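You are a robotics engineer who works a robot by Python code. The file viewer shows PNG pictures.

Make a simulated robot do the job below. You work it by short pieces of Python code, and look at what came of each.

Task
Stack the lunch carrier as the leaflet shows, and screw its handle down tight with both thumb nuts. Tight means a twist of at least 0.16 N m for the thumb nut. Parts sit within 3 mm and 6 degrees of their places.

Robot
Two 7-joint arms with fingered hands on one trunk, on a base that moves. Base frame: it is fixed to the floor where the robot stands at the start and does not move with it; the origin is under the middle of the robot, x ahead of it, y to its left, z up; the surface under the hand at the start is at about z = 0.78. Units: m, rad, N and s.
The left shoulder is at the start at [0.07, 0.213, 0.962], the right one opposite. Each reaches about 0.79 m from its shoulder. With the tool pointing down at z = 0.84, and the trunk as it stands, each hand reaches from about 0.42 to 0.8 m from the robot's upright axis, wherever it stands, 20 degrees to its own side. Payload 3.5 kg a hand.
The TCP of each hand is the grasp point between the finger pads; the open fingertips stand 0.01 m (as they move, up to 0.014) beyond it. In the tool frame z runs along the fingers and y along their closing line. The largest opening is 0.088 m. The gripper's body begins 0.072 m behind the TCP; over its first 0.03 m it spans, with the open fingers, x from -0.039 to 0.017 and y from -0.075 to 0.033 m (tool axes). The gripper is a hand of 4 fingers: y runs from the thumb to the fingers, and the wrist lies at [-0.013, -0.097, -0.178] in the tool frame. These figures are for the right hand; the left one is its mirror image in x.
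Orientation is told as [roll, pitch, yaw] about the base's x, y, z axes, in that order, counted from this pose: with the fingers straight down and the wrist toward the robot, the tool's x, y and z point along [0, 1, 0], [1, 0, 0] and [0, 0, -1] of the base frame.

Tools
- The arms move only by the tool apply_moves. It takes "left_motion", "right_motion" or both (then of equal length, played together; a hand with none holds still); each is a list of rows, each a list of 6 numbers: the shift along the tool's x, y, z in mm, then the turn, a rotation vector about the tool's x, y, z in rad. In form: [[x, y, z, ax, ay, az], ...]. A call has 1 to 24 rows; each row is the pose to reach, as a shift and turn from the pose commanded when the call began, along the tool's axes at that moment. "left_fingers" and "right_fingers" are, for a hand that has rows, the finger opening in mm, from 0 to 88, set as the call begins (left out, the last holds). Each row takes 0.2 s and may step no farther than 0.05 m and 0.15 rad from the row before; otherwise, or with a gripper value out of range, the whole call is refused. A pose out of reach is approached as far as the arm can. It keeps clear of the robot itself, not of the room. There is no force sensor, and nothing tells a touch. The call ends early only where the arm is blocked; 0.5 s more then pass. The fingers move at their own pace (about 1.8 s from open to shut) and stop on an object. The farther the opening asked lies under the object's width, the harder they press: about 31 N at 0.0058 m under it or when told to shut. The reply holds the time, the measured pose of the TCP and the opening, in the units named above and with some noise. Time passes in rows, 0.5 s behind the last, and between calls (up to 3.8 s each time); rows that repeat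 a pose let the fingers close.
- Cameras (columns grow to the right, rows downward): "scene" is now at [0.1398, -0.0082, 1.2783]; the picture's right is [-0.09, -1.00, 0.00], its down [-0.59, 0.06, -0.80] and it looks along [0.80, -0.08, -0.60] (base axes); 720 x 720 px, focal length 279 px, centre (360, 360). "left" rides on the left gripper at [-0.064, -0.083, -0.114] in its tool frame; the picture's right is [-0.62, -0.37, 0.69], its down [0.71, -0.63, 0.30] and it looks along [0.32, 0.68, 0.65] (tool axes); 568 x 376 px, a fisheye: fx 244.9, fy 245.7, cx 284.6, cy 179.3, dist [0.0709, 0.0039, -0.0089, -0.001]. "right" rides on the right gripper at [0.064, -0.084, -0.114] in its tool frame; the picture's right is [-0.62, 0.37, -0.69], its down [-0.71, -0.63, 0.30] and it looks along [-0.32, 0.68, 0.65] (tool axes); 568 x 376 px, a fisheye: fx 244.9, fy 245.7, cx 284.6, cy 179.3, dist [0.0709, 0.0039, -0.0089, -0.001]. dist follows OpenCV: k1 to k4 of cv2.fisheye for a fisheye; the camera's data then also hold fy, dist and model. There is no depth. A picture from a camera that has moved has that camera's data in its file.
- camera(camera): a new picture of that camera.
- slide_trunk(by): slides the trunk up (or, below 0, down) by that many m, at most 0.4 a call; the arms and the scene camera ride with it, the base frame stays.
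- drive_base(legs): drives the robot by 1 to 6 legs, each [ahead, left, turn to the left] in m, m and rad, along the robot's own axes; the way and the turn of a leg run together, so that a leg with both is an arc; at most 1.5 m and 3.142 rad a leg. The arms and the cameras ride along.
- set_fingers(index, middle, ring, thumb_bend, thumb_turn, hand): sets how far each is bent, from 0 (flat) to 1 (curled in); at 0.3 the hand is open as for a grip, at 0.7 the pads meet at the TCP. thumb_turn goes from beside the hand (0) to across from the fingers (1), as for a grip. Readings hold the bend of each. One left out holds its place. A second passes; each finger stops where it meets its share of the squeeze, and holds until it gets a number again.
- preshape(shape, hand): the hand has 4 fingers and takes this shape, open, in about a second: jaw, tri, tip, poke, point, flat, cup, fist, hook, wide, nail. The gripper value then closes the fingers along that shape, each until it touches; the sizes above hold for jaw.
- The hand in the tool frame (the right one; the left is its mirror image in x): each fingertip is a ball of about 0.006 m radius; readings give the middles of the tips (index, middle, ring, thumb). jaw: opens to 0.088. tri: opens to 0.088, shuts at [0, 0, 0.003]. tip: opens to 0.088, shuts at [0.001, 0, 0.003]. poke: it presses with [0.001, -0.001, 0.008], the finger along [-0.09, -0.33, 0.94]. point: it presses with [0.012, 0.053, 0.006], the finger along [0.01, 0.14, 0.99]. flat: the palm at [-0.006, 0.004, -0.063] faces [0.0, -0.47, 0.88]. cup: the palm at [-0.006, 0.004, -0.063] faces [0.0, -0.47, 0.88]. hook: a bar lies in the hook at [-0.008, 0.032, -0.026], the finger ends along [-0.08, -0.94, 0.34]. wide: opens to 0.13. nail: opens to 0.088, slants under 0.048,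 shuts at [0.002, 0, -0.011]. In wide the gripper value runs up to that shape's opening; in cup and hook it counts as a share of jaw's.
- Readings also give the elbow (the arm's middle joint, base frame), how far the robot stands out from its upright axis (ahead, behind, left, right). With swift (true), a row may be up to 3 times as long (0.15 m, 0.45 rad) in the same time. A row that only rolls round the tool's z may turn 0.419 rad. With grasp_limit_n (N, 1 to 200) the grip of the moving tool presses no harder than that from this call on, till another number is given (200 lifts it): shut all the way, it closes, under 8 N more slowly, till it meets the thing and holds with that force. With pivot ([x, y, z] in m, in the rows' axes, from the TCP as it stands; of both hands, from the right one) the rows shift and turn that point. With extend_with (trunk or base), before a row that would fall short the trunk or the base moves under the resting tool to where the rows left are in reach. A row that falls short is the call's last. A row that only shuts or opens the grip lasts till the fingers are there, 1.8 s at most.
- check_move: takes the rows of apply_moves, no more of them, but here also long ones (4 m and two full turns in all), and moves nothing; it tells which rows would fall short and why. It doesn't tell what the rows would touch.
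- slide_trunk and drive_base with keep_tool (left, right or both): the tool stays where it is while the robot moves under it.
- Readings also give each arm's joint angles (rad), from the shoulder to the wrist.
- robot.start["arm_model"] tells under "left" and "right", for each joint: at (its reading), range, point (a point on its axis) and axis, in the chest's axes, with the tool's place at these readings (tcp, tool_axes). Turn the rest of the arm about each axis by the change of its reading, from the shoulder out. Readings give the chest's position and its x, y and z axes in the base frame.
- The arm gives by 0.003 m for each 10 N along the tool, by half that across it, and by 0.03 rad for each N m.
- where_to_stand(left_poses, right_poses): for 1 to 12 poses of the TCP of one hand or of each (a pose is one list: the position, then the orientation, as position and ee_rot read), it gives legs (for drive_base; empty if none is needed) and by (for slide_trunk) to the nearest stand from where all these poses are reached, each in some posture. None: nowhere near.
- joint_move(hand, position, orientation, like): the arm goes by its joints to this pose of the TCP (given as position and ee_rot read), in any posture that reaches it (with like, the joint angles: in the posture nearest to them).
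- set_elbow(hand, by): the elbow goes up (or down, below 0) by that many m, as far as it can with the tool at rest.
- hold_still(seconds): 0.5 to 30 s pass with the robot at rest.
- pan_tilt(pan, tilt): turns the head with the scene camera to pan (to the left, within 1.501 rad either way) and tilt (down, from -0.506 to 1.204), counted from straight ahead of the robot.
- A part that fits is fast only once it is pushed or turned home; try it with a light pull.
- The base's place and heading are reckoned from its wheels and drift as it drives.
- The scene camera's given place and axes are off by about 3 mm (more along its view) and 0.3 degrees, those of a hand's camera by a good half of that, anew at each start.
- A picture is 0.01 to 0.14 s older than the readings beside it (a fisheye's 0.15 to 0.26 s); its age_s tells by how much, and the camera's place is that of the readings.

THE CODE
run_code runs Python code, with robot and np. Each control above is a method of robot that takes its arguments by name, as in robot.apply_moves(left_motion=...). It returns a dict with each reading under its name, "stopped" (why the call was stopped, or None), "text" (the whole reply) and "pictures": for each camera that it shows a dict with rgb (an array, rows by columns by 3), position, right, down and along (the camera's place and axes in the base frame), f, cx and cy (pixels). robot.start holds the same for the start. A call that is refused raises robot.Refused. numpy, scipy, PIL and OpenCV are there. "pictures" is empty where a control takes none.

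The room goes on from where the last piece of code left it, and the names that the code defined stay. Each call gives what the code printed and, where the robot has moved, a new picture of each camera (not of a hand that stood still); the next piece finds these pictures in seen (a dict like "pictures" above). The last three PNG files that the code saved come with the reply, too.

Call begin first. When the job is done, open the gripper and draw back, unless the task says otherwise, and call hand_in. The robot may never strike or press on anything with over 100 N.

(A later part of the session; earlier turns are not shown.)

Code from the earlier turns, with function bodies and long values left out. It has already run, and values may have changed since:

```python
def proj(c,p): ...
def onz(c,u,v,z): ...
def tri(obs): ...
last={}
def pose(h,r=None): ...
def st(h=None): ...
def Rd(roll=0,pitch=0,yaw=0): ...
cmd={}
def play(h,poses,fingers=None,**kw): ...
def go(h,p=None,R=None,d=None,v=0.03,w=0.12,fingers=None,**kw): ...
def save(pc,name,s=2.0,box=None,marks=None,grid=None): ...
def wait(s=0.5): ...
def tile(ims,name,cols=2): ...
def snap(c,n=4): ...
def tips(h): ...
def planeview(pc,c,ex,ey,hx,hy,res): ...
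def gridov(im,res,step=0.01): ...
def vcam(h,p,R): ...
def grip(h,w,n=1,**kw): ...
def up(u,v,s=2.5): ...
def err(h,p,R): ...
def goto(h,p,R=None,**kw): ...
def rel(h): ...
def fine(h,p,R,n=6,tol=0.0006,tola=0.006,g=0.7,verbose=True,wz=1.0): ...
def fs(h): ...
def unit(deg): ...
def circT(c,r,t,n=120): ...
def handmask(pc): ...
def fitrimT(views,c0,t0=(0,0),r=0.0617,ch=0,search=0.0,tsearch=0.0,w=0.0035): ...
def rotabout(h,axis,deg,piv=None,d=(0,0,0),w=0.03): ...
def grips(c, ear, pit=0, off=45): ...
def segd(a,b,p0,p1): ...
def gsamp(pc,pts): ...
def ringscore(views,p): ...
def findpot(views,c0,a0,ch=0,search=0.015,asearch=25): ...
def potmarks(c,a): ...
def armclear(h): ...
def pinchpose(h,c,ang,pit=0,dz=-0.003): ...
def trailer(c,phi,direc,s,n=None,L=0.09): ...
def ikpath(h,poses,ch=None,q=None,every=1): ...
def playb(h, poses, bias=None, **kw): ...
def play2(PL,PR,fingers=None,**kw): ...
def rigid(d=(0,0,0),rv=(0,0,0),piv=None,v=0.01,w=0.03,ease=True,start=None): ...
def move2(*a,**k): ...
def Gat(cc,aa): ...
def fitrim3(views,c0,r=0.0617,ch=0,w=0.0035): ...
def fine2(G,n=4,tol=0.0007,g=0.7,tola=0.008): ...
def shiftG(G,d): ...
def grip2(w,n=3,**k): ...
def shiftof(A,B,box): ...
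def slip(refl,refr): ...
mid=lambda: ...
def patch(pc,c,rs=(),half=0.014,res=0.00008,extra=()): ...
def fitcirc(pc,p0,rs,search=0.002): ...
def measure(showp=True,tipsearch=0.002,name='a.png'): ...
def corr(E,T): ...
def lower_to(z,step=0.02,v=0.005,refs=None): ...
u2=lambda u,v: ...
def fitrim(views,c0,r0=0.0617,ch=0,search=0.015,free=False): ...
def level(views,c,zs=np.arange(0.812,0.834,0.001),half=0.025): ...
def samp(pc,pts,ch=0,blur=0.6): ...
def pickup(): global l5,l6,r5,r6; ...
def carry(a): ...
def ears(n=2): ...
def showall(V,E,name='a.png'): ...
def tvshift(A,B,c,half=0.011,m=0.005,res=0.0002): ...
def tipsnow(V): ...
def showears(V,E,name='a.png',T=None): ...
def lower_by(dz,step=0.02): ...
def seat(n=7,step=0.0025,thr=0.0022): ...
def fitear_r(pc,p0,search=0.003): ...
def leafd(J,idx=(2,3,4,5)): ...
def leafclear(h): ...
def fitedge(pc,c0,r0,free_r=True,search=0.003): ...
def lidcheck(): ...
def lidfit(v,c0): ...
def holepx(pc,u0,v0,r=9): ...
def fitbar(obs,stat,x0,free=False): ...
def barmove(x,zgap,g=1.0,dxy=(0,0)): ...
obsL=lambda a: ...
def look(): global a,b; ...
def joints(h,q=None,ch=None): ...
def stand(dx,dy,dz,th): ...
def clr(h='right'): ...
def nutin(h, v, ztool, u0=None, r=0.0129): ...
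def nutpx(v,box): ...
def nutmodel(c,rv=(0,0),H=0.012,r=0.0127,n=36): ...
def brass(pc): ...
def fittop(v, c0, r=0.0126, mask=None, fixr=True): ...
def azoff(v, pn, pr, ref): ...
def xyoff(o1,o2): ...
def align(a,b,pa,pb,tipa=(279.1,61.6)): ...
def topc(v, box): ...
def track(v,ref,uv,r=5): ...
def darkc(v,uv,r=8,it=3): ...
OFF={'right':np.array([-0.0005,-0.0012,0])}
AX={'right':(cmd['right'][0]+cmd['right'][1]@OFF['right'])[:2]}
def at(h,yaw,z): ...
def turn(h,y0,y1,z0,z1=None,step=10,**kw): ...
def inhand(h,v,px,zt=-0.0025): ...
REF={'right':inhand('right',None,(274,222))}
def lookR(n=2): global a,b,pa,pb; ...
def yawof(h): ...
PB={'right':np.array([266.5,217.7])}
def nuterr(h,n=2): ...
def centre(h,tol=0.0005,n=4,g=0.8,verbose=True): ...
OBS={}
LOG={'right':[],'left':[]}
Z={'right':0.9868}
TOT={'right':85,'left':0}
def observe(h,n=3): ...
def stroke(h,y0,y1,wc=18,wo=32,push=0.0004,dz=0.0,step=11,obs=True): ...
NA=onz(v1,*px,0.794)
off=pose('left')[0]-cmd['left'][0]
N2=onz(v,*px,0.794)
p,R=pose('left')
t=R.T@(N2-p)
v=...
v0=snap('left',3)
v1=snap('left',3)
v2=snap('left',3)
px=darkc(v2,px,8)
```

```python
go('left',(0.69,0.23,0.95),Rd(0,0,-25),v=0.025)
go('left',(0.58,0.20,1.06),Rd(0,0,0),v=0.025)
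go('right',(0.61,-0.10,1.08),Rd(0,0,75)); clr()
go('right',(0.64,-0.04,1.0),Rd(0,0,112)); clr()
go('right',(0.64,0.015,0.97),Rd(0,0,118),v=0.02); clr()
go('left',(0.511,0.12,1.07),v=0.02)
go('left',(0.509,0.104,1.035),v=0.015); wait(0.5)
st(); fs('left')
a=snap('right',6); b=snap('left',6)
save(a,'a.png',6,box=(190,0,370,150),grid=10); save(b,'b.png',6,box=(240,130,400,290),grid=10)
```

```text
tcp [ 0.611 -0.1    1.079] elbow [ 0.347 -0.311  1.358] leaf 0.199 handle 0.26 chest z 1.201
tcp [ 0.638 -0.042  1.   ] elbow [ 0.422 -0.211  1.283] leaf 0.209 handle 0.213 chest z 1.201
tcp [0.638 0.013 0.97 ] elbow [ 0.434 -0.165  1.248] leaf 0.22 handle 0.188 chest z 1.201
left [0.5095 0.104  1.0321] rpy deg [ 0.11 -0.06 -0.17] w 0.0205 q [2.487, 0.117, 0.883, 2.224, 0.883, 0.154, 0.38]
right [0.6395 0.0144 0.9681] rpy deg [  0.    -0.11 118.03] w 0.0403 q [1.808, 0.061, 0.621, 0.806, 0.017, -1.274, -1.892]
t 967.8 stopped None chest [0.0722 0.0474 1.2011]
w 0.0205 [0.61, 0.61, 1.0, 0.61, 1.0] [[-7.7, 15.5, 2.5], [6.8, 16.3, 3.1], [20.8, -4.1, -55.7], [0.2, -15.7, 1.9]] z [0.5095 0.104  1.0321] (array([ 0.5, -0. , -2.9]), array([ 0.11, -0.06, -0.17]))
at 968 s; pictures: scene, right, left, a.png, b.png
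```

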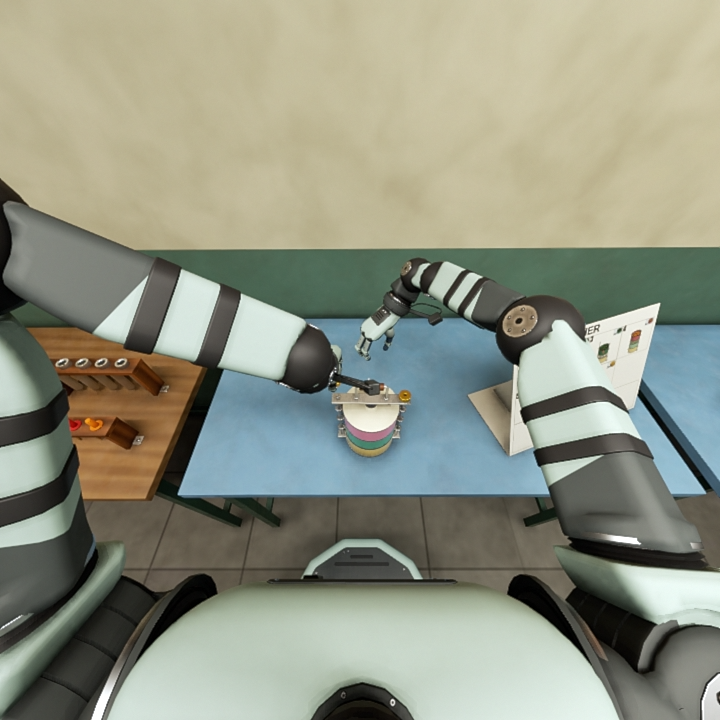

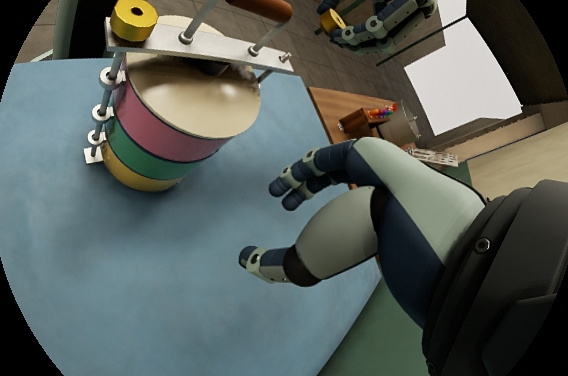

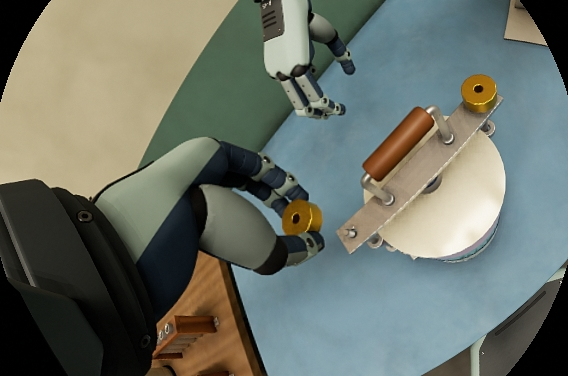

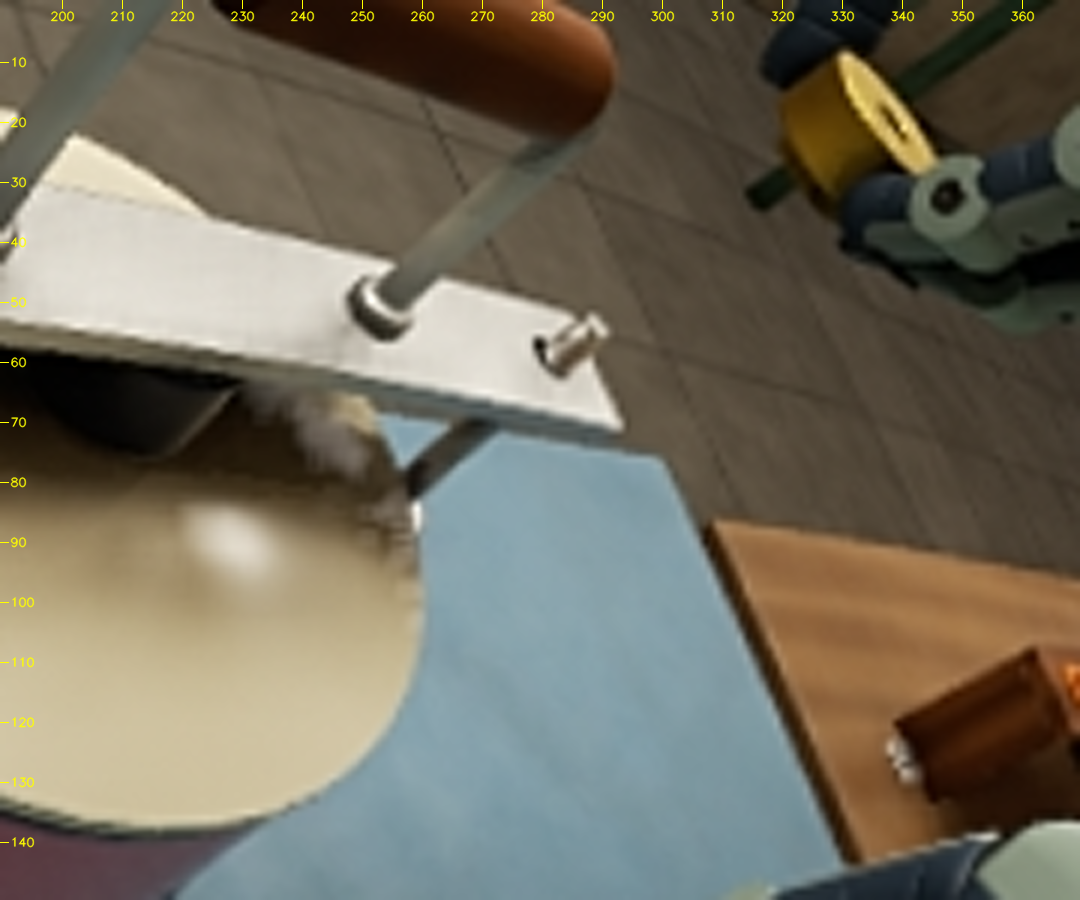

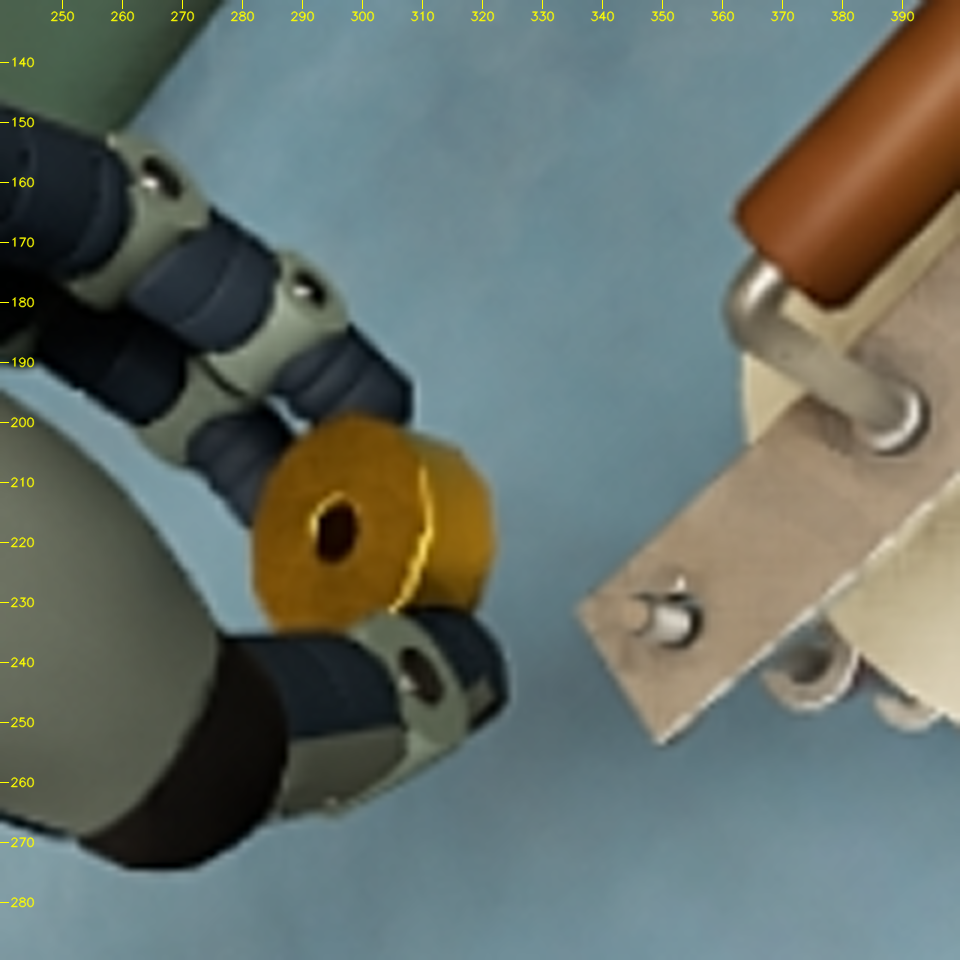

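```python
NT,r1=tri([(a,338.3,19.0),(b,295.5,218.0)]); T2,r2=tri([(a,289.3,53.7),(b,345.5,231.5)]); print(NT,r1,T2,r2)
p,R=pose('left'); print('nut top in tool',(R.T@(NT-p)*1000).round(1))
ims=[save(a,None,20,box=(272,42,302,72),grid=5,marks=[T2]),save(b,None,20,box=(335,217,365,247),grid=5,marks=[T2])]
d=T2-NT; go('left',d=(d[0],d[1],d[2]+0.012+0.016),v=0.008); wait(0.5)
a=snap('right',6); b=snap('left',6); fs('left')
tile(ims,'a.png')
tile([save(a,None,10,box=(265,15,335,85),grid=10),save(b,None,10,box=(275,190,345,260),grid=10)],'b.png')
```

```text
[0.508  0.1036 1.0372] [[-0.0, -0.0], [-0.0, -0.0]] [0.5065 0.1019 0.9805] [[-0.1, -0.0], [-0.1, -0.0]]
nut top in tool [-0.3 -1.5 -5.1]
w 0.0207 [0.61, 0.62, 1.0, 0.61, 1.0] [[-7.7, 15.5, 2.5], [7.6, 14.9, 2.9], [20.8, -4.1, -55.7], [-1.3, -16.0, 2.2]] z [0.5074 0.1029 1.0054] (array([-0.1,  0.6, -1. ]), array([ 0.23, -0.06, -0.17]))
at 969 s; pictures: scene, left, a.png, b.png
```

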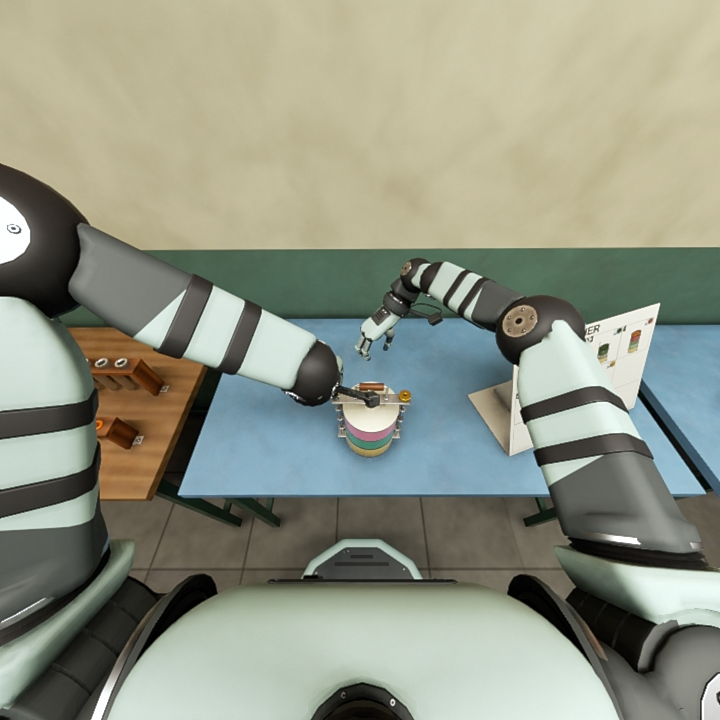

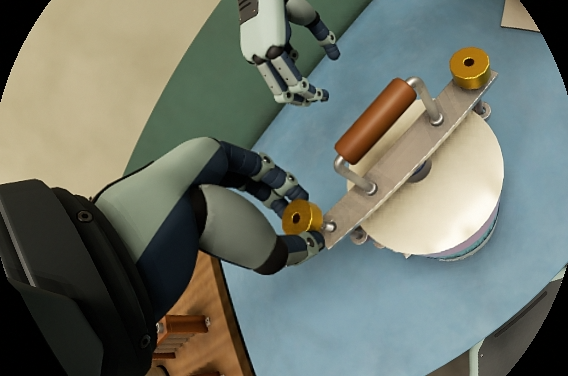

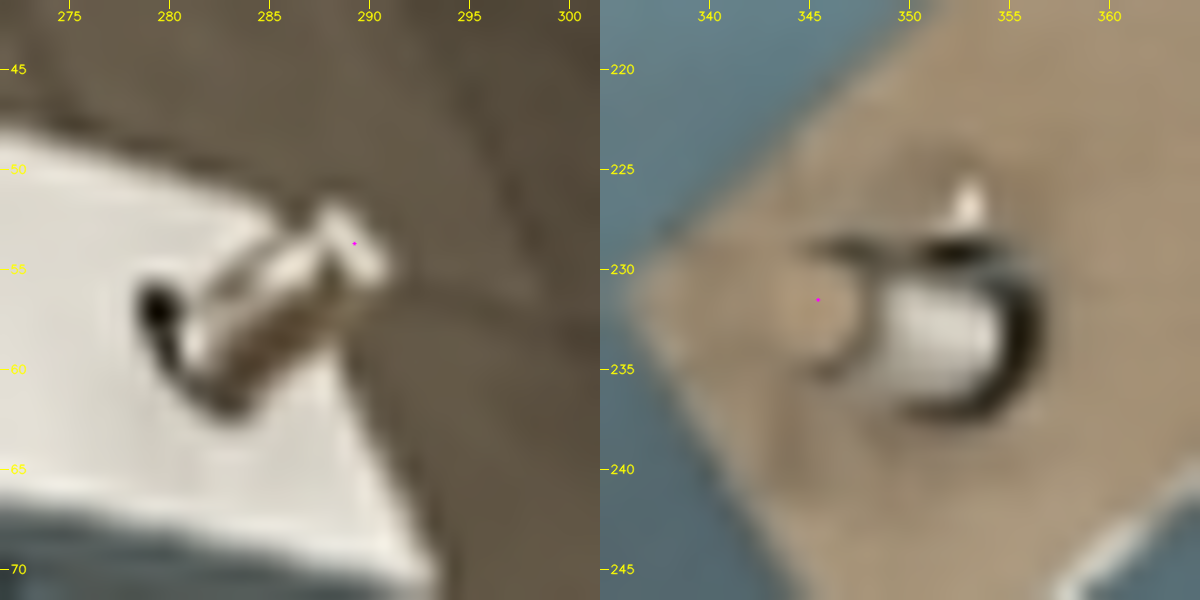

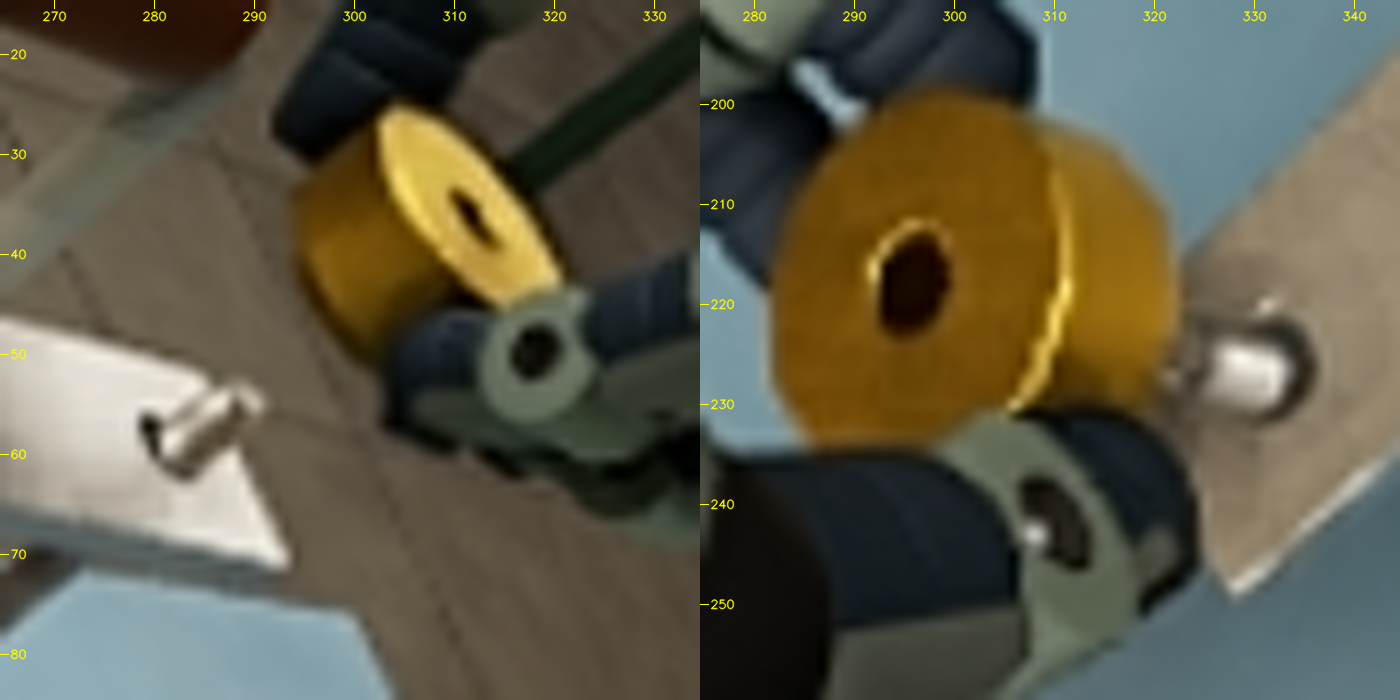

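```python
aref=a; bref=b
NT,r1=tri([(a,311.8,36.2),(b,295.6,217.6)]); print(NT,r1)
ca,ta,ra,Pa=fittop(a,NT,mask=lambda uv:~((uv[:,1]>42)&(uv[:,0]>312))); print(proj(a,ca),ta,ra)
cb,tb,rb,Pb=fittop(b,NT,mask=lambda uv:uv[:,1]<229); print(proj(b,cb),tb,rb)
ROD_b=onz(bref,329.0,226.9,0.972); FOOT=onz(bref,370.5,188.5,0.970); print(ROD_b,FOOT)
def align(a,b,pa,pb,tipa=(289.3,53.9)):
    NT,r=tri([(a,*pa),(b,*pb)])
    s,q=tvshift(bref,b,FOOT); sa=shiftof(aref,a,(235,38,265,66))
    o1=azoff(a,pa,np.array(tipa)+sa[0],NT); o2=azoff(b,pb,proj(b,ROD_b+s).ravel(),NT)
    print('NT',NT.round(4),'shift',(s*1000).round(1),round(q,2),sa,'lat',round(o1[1]*1000,2),round(o2[1]*1000,2),'xy',(xyoff(o1,o2)*1000).round(2))
    return xyoff(o1,o2)
pa=darkc(a,(311.8,36.2),4); pb=darkc(b,(295.6,217.6),8); print(pa,pb)
o=align(a,b,pa,pb); align(a,b,proj(a,ca).ravel(),proj(b,cb).ravel())
go('left',d=(-o[0],-o[1],T2[2]+0.012+0.003-NT[2]),v=0.004); wait(0.5)
a=snap('right',4); b=snap('left',4)
pa=darkc(a,proj(a,T2+[0,0,0.015]).ravel(),4); pb=darkc(b,pb,8); print(pa,pb); o=align(a,b,pa,pb)
tile([save(a,None,10,box=(265,15,335,85),grid=10,marks=[pa]),save(b,None,10,box=(275,190,345,260),grid=10,marks=[pb])],'b.png')
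```

```text
[0.5072 0.1025 1.0095] [[1.0, 0.1], [1.3, 0.2]]
[311.5895  35.9736] [3.4205 1.2648] 0.011454848697346795
[295.8542 218.301 ] [-1.3247 -0.5323] 0.013103679673720788
[0.5082 0.1031 0.972 ] [0.5076 0.0615 0.97  ]
[311.74  36.32] [295.78 218.24]
NT [0.507  0.1028 1.0092] shift [-0. -0.  0.] 1.0 ([0.0, 0.0], 1.0) lat -0.15 0.57 xy [-0.17  0.58]
NT [0.5068 0.1026 1.0093] shift [-0. -0.  0.] 1.0 ([0.0, 0.0], 1.0) lat 0.18 0.59 xy [-0.45  0.41]
[299.9   45.41] [295.78 218.18]
NT [0.5071 0.1021 0.995 ] shift [-0.4  1.4  0. ] 0.97 ([0.0, 0.0], 0.85) lat -0.01 -1.33 xy [ 0.69 -1.15]
at 971 s; pictures: scene, left, b.png
```

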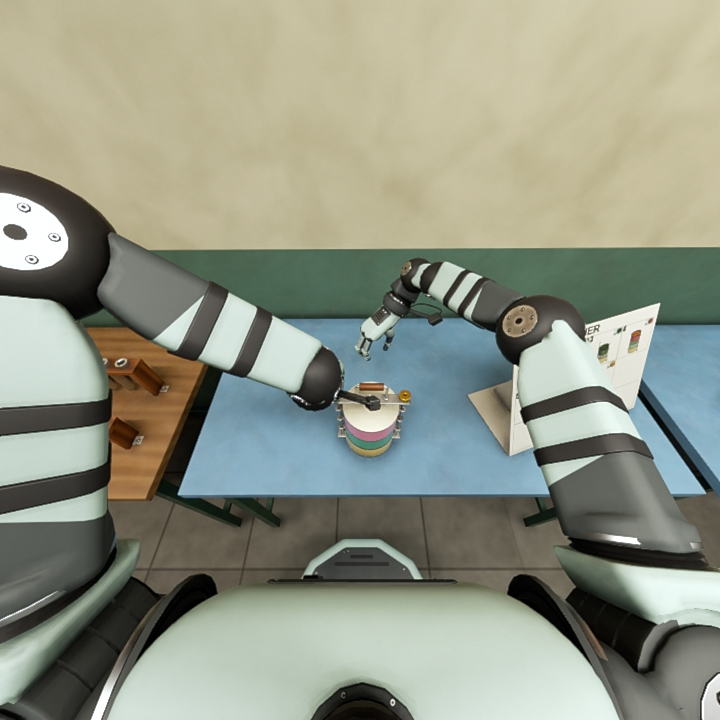

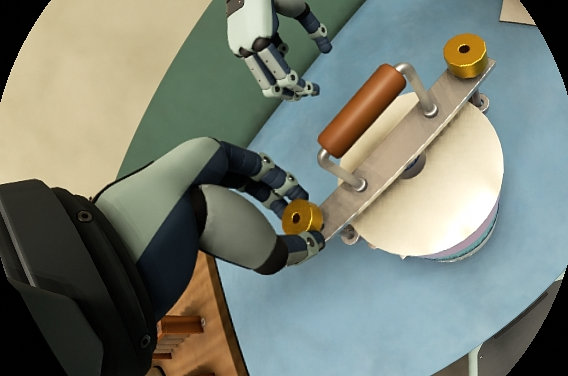

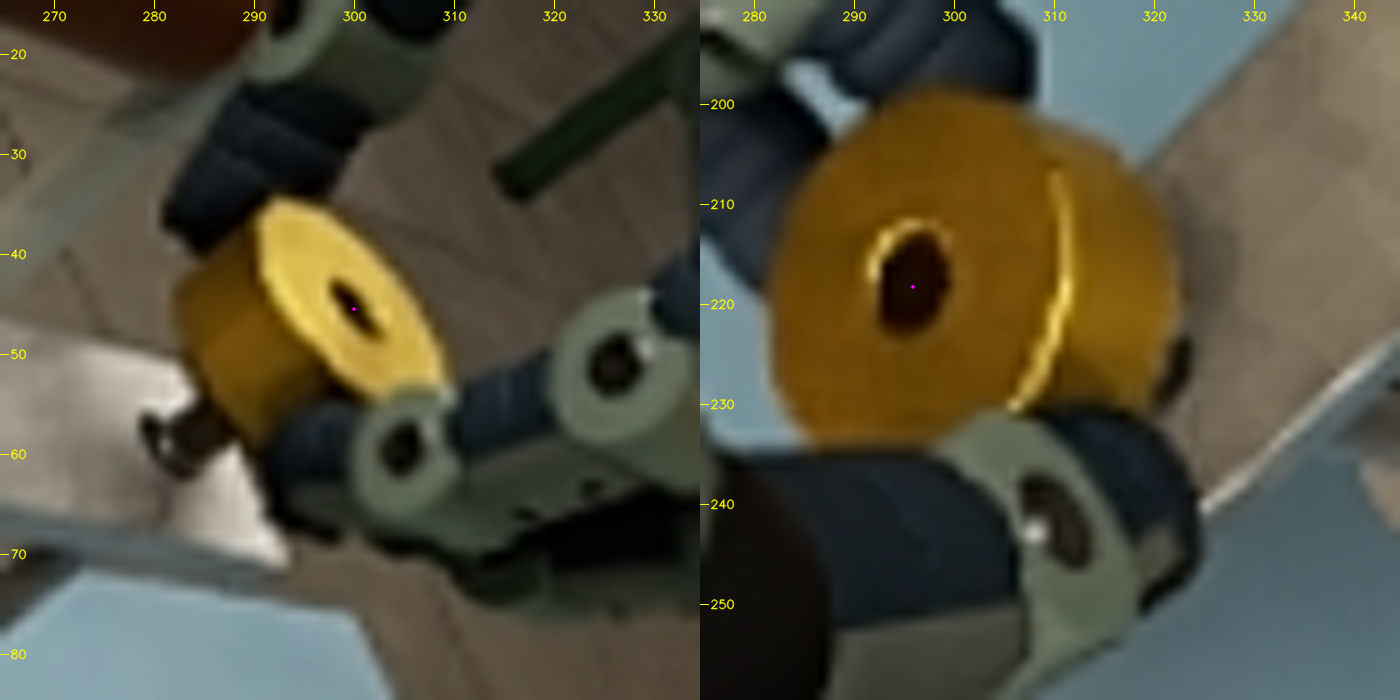

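```python
hist=[]
for i in range(12):
    z=cmd['left'][0][2]
    dz=-0.001 if (np.linalg.norm(o)<0.0009 or i>=4) else 0
    g=0.5 if i<6 else 0.2
    go('left',d=(-g*o[0],-g*o[1],dz))
    a=snap('right',3); b=snap('left',3); pa=darkc(a,pa,4); pb=darkc(b,pb,8)
    print(i,cmd['left'][0].round(4),rel('left')[0],pa,pb,end=' '); o=align(a,b,pa,pb)
    if rel('left')[0][2]>0.8: break
tile([save(a,None,10,box=(265,15,335,85),grid=10,marks=[pa]),save(b,None,10,box=(275,190,345,260),grid=10,marks=[pb])],'b.png')
```

```text
0 [0.5073 0.1023 0.9924] [ 0.5  0.6 -1. ] [300.19  45.72] [295.65 218.69] NT [0.5078 0.1015 0.9952] shift [0.2 0.6 0. ] 0.97 ([0.0, 0.0], 0.86) lat -0.4 -1.26 xy [ 0.97 -0.85]
1 [0.5068 0.1027 0.9924] [ 1.   0.1 -0.9] [300.96  45.95] [295.56 218.99] NT [0.5079 0.102  0.9952] shift [-0.2 -0.4  0. ] 0.97 ([0.0, 0.0], 0.88) lat -1.01 -0.42 xy [1.03 0.24]
2 [0.5063 0.1026 0.9924] [ 0.9  1.2 -0.8] [301.14  45.94] [295.44 218.87] NT [0.5078 0.1036 0.9953] shift [-0.   1.4  0. ] 0.97 ([0.0, 0.0], 0.88) lat -1.11 -0.28 xy [1.05 0.41]
3 [0.5058 0.1024 0.9924] [ 1.9  0.5 -0.5] [300.85  45.  ] [295.41 218.86] NT [0.5062 0.1031 0.9947] shift [-2.2  0.4  0. ] 0.96 ([0.0, 0.0], 0.86) lat -0.26 -0.45 xy [ 0.45 -0.24]
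4 [0.5056 0.1025 0.9914] [ 1.4 -0.1 -1.1] [299.83  44.81] [295.42 218.87] NT [0.505  0.104  0.9937] shift [-2.4  1.6  0. ] 0.97 ([0.0, 0.0], 0.83) lat 0.46 -0.1 xy [-0.32 -0.36]
5 [0.5057 0.1027 0.9904] [-0.1 -0.1 -1.2] [299.2   45.67] [295.83 218.44] NT [0.5057 0.1035 0.9931] shift [-1.8  1.4  0. ] 0.97 ([0.0, 0.0], 0.82) lat 0.2 -0.32 xy [-0.   -0.39]
6 [0.5057 0.1028 0.9894] [ 0.4  0.7 -0.3] [297.77  46.23] [295.8  218.34] NT [0.5058 0.103  0.9921] shift [-0.8  1.6  0. ] 0.97 ([0.0, 0.0], 0.81) lat 0.62 -0.28 xy [-0.36 -0.61]
7 [0.5058 0.1029 0.9884] [ 0.3  1.7 -1.1] [296.75  47.56] [295.81 218.42] NT [0.5068 0.1025 0.9909] shift [0.4 1.4 0. ] 0.96 ([-0.25, -0.25], 0.8) lat -0.09 -0.39 xy [ 0.27 -0.29]
8 [0.5058 0.1029 0.9874] [ 0.5  1.6 -0.4] [296.64  47.9 ] [295.64 218.26] NT [0.5069 0.1024 0.9908] shift [0.4 1.4 0. ] 0.96 ([-0.25, 0.25], 0.82) lat 0.1 -0.52 xy [ 0.18 -0.51]
9 [0.5057 0.103  0.9864] [ 0.2 -0.8 -0.2] [296.7   47.65] [295.47 218.16] NT [0.5064 0.1024 0.9905] shift [-0.6  0.4  0. ] 0.97 ([0.0, 0.0], 0.8) lat 0.21 -0.19 xy [-0.08 -0.29]
10 [0.5057 0.1031 0.9854] [ 0.2 -1.   0.8] [296.88  47.77] [294.99 218.08] NT [0.5066 0.1023 0.9906] shift [-0.4  0.4  0. ] 0.97 ([0.0, 0.0], 0.81) lat 0.02 -0.23 xy [ 0.1  -0.21]
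11 [0.5057 0.1031 0.9844] [ 0.3 -1.1  1.3] [296.82  47.78] [294.75 218.25] NT [0.5064 0.1022 0.9908] shift [-0.6  0.6  0. ] 0.96 ([0.0, 0.0], 0.82) lat 0.05 -0.43 xy [ 0.18 -0.41]
at 977 s; pictures: scene, left, b.png
```

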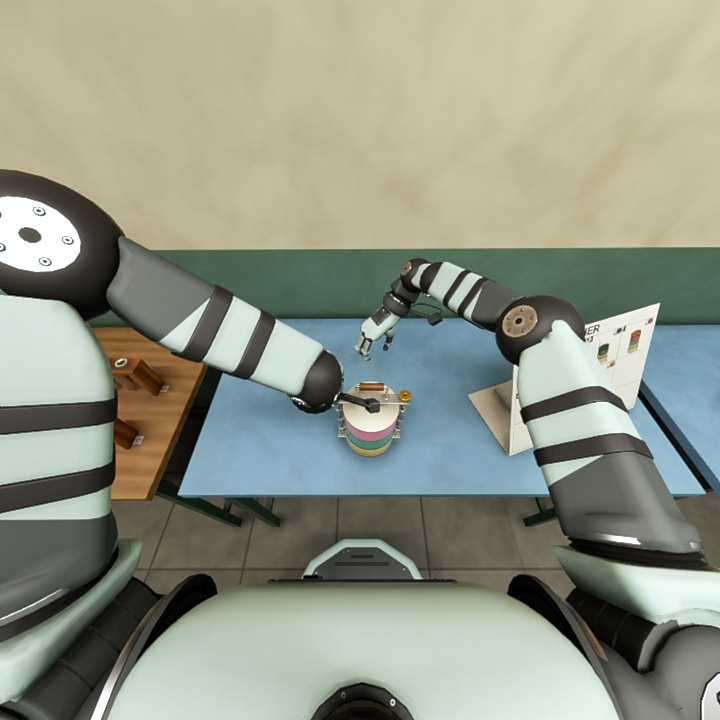

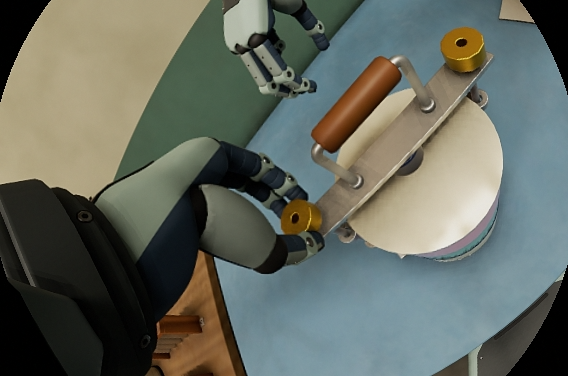

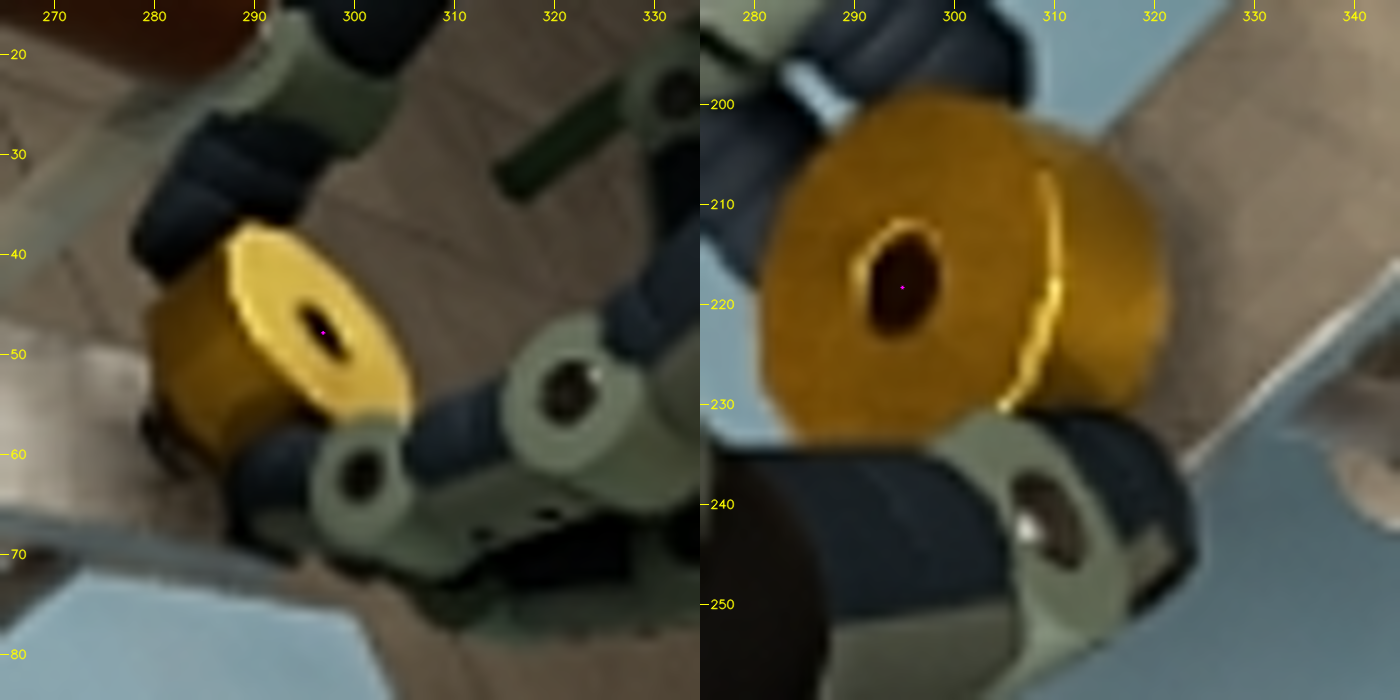

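```python
OFF['left']=np.zeros(3); AX['left']=cmd['left'][0][:2].copy(); PB['left']=pb.copy(); REF['left']=inhand('left',None,(295.9,218.3))
play('left',[at('left',0,0.9863)])
ims=[]
for y0,y1 in ((0,-20),(-20,-40)):
    turn('left',y0,y1,0.9863,step=5); e,v=nuterr('left'); a=snap('right',2)
    print(y1,'w',last['left_width'],last['left_bend'],(np.array(last['left_fingertips'])*1000).round(1)[[0,1,3]].tolist(),'e',(e*1000).round(1),rel('left'),shiftof(aref,a,(235,38,265,66)))
    ims+=[save(a,None,5,box=(230,0,370,100)),save(v,None,4,box=(230,130,390,255))]
    if np.linalg.norm(e)>0.004: break
tile(ims,'a.png')
```

```text
-20 w 0.0203 [0.61, 0.62, 1.0, 0.62, 1.0] [[-7.0, 15.9, 3.4], [8.1, 15.0, 2.2], [-0.4, -16.3, 2.3]] e [0.4 0.9] (array([ 0.4, -0.6, -0.3]), array([ 0.  , -0.49, -0.17])) ([-0.5, 0.0], 0.91)
-40 w 0.0207 [0.61, 0.61, 1.0, 0.61, 1.0] [[-7.0, 15.9, 3.4], [7.4, 16.5, 2.9], [0.8, -14.5, 1.6]] e [0.6 0.8] (array([ 0.4, -0.6, -0.2]), array([-0.1 , -0.21, -0.28])) ([-0.5, -0.75], 0.96)
at 980 s; pictures: scene, left, a.png
```

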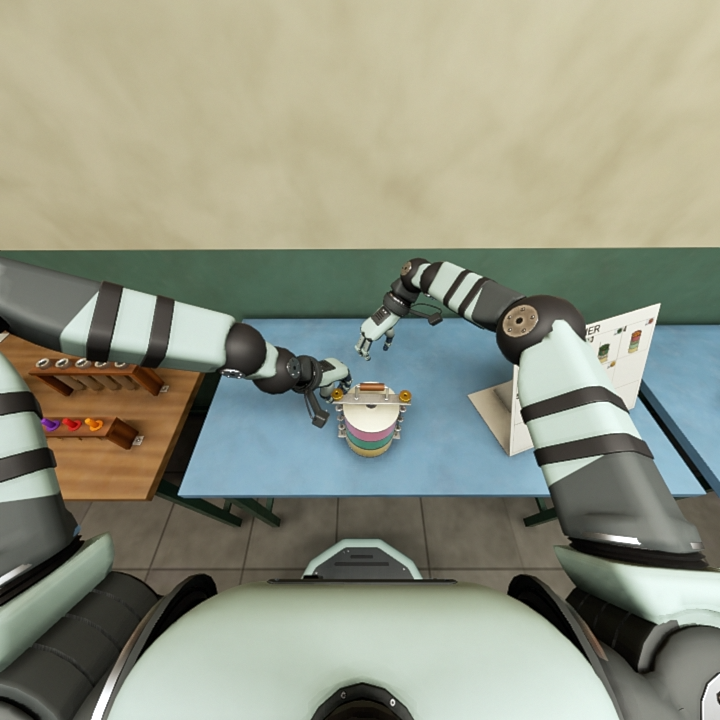

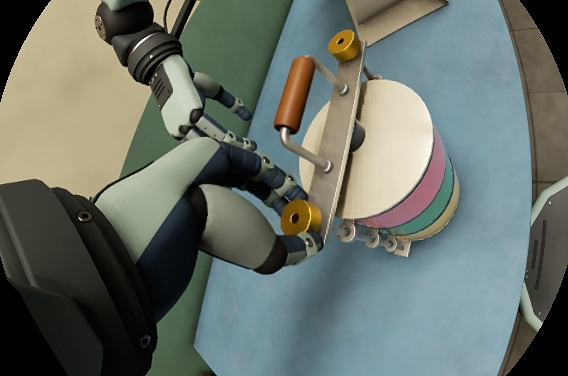

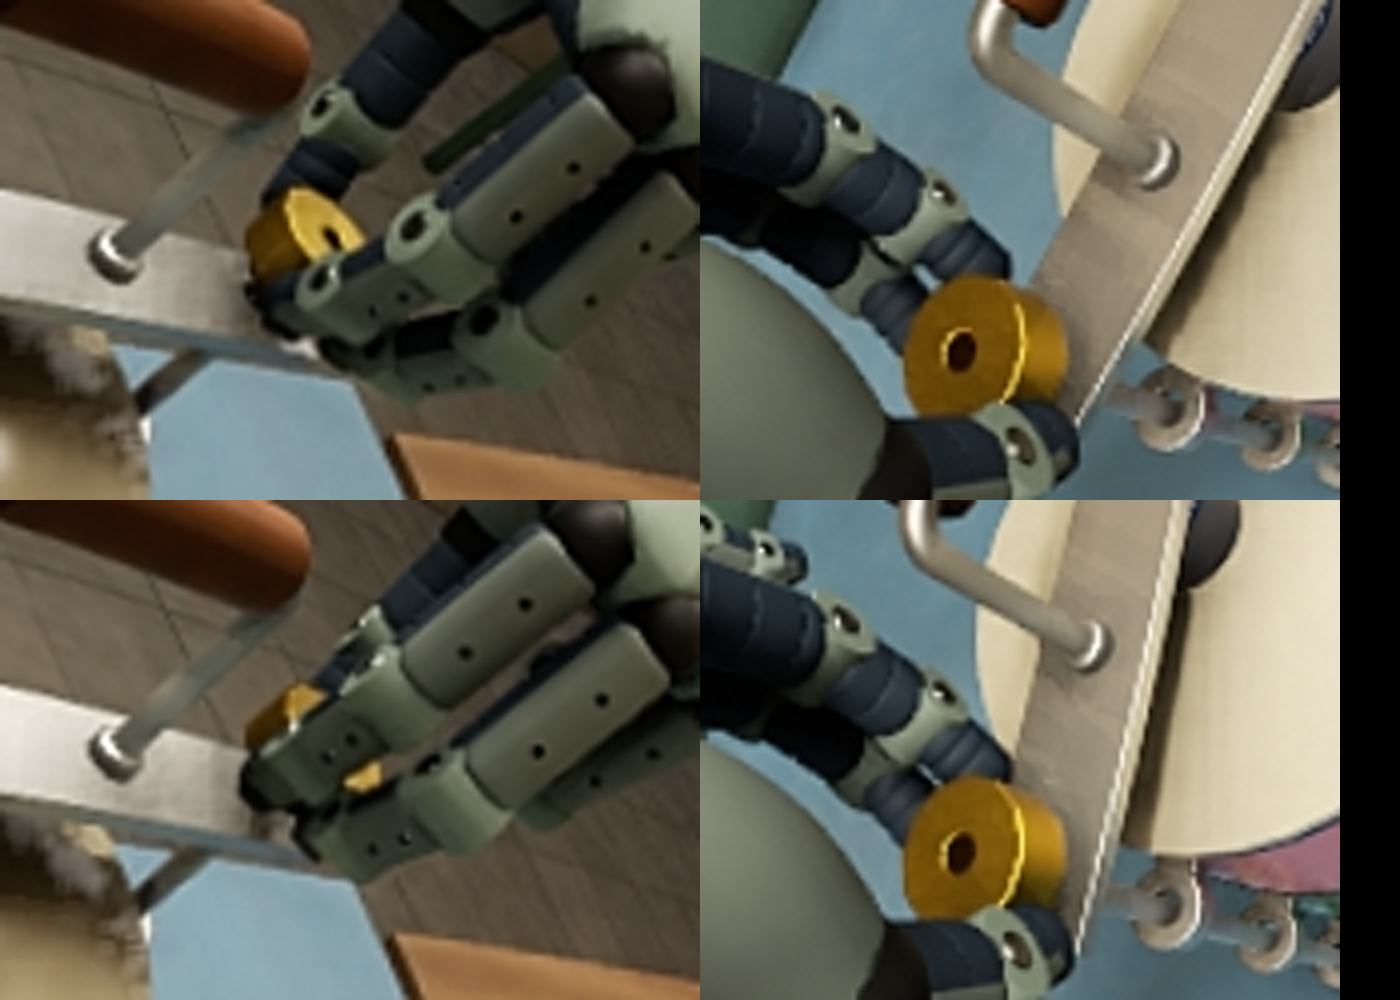

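```python
Z['left']=0.9872; TOT['left']=40
play('left',[at('left',-40,Z['left'])]); grip('left',32,3)
e,v0=nuterr('left'); print(e*1000)
turn('left',-40,0,Z['left'],step=10); e,v1=nuterr('left'); print(e*1000)
turn('left',0,45,Z['left'],step=10); e,v2=nuterr('left'); print(e*1000)
a=snap('right',4)
tile([save(v,None,3,box=(230,150,380,280)) for v in (v0,v1,v2)],'a.png',3)
save(a,'b.png',8,box=(225,0,345,90),grid=10)
```

```text
[1.1301 2.0681]
[0.0647 1.4498]
[-0.6956  1.47  ]
at 985 s; pictures: scene, left, a.png, b.png
```

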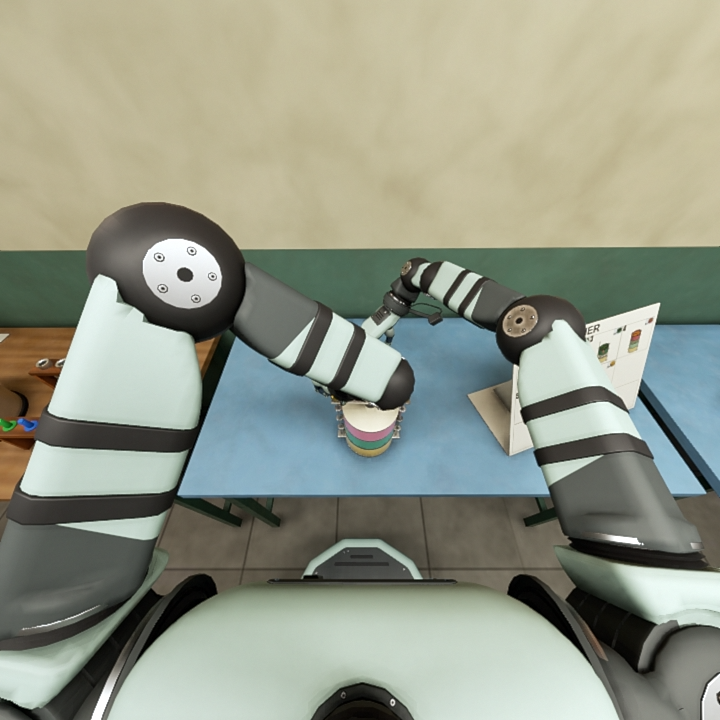

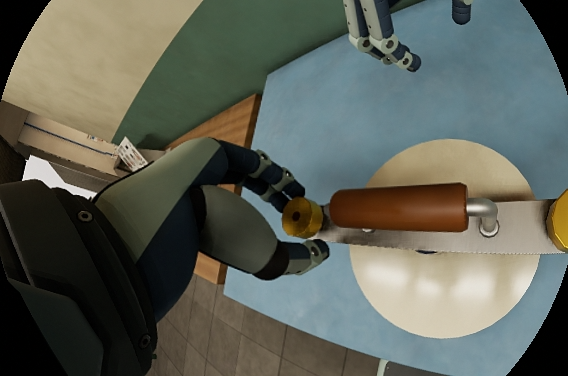

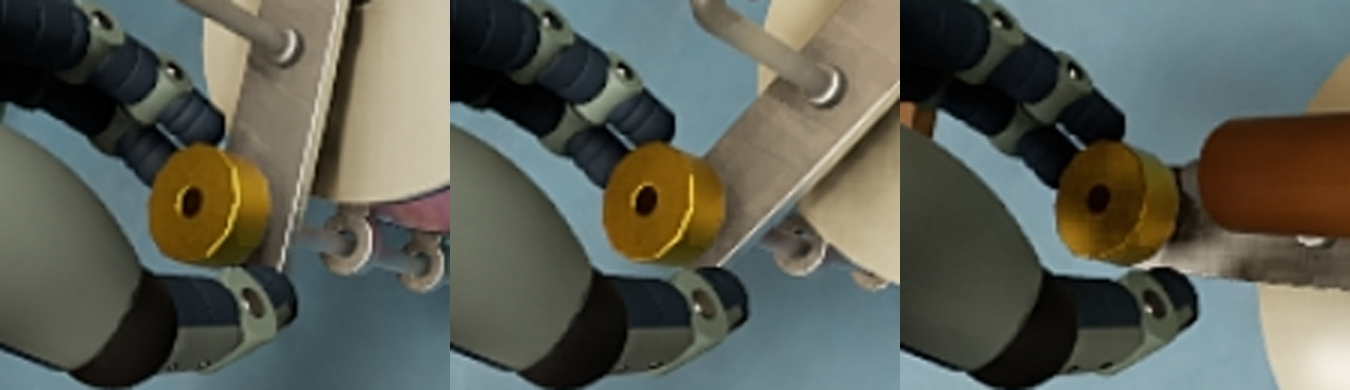

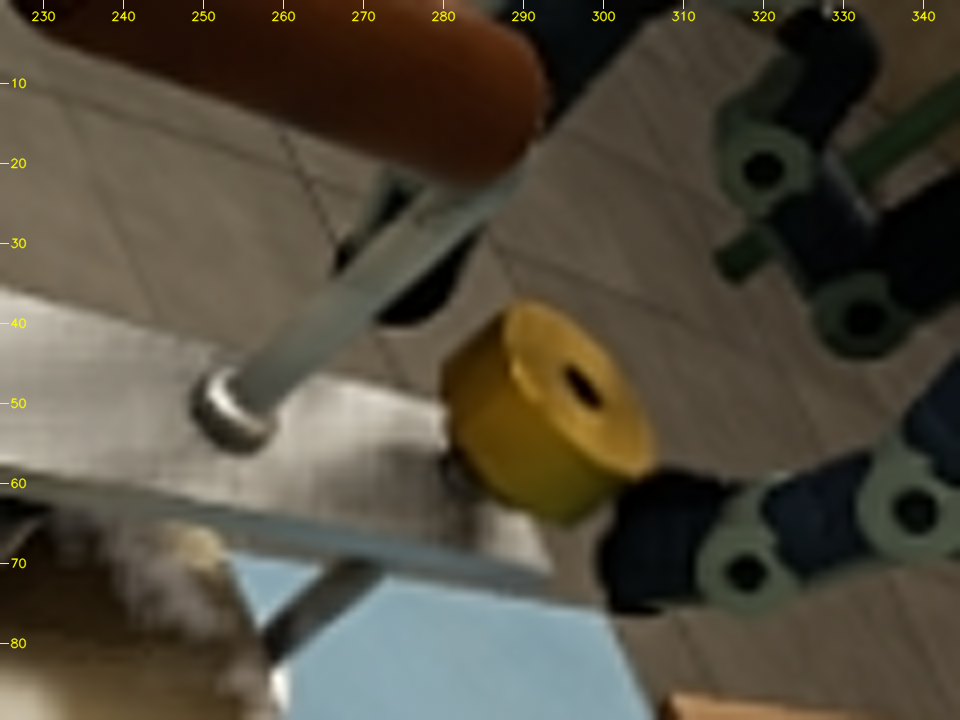

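```python
pxn=darkc(a,(297.5,48),4)
OBS['left']=dict(ref=a,px=pxn,box=(243,42,263,60),foot=(253.3,51.0),d=np.array([0.0005,0.0404,0]))
print(pxn,observe('left'))
def stroke(h,y0,y1,wc=18,wo=32,push=0.0004,dz=0.0,step=11,obs=True):
    turn(h,yawof(h),y0,Z[h],step=20)
    z,lat,s,q=observe(h) if (obs and h=='left') else (0,0,0,0); tot0=TOT[h]
    t,v=centre(h,tol=0.001,n=3,g=0.7,verbose=False); AX[h]=0.5*(t+cmd[h][0][:2])
    play(h,[at(h,y0,Z[h])]); grip(h,wc,3)
    w0=last[h+'_width']; e0,v0=nuterr(h,1); r0=rel(h)
    turn(h,y0,y1,Z[h]-push,Z[h]-push-dz,step=step)
    e1,v1=nuterr(h,1); r=rel(h); w1=last[h+'_width']; bend=last[h+'_bend']; thx=last[h+'_fingertips'][3][0]
    Z[h]-=dz; TOT[h]+=y0-y1
    grip(h,wo,2); play(h,[at(h,y1,Z[h])])
    if obs and h=='right': z,lat,s,q=observe(h); tot0=TOT[h]
    LOG[h].append((tot0,z))
    print('tot',TOT[h],'Z %.4f'%Z[h],'ax',(AX[h]*1000).round(1),'w',w0,w1,bend[:4],'thx',thx,'e',(e0*1000).round(1),(e1*1000).round(1),'rel',r[0],r[1][2],'| z %.4f lat %.1f'%(z,lat*1000),s,q)
    return v0,v1,e1
ims=[]
for i in range(5):
    v0,v1,e1=stroke('left',45,-40,dz=0.00022,push=0.0008)
    ims+=[save(v0,None,4,box=(255,180,335,265)),save(v1,None,4,box=(255,180,335,265))]
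    if np.linalg.norm(e1)>0.004: break
tile(ims,'a.png',4); save(OBS['left']['v'],'b.png',8,box=(225,0,345,90),grid=10)
```

```text
[297.38  48.1 ] (np.float64(0.9882782475868804), array(-0.0018), [0.0, 0.0], 1.0)
tot 125 Z 0.9870 ax [507.  102.3] w 0.0195 0.0197 [0.61, 0.62, 1.0, 0.6] thx -0.001 e [ 0.9 -0.3] [0.6 0.2] rel [0.3 0.1 0.3] -0.05 | z 0.9883 lat -1.6 [-0.25, 0.0] 0.98
tot 210 Z 0.9868 ax [506.6 104.7] w 0.0225 0.02 [0.6, 0.63, 1.0, 0.6] thx 0.0001 e [-0.2 -0.3] [-1.3  0.7] rel [ 2.6 -0.1  0.5] -0.34 | z 0.9879 lat -1.8 [0.5, -0.25] 0.98
tot 295 Z 0.9865 ax [506.6 104.9] w 0.0213 0.0214 [0.6, 0.62, 1.0, 0.61] thx -0.0008 e [-0.7 -0.1] [-1.2  1.3] rel [ 1.   0.5 -0.3] -0.11 | z 0.9879 lat -1.4 [0.0, 0.0] 0.94
tot 380 Z 0.9863 ax [506.4 102.2] w 0.0215 0.0201 [0.61, 0.62, 1.0, 0.6] thx 0.0002 e [0.7 0.2] [0.8 0.5] rel [ 1.7 -0.   0.5] -0.28 | z 0.9874 lat -1.4 [0.0, 0.0] 0.92
tot 465 Z 0.9861 ax [507.4 105.4] w 0.0199 0.0194 [0.59, 0.63, 1.0, 0.61] thx 0.0001 e [-1.3 -0.2] [-2.4  0.7] rel [ 1.6 -0.   0.7] 0.06 | z 0.9873 lat -1.6 [0.5, -0.25] 0.98
at 1033 s; pictures: scene, left, a.png, b.png
```

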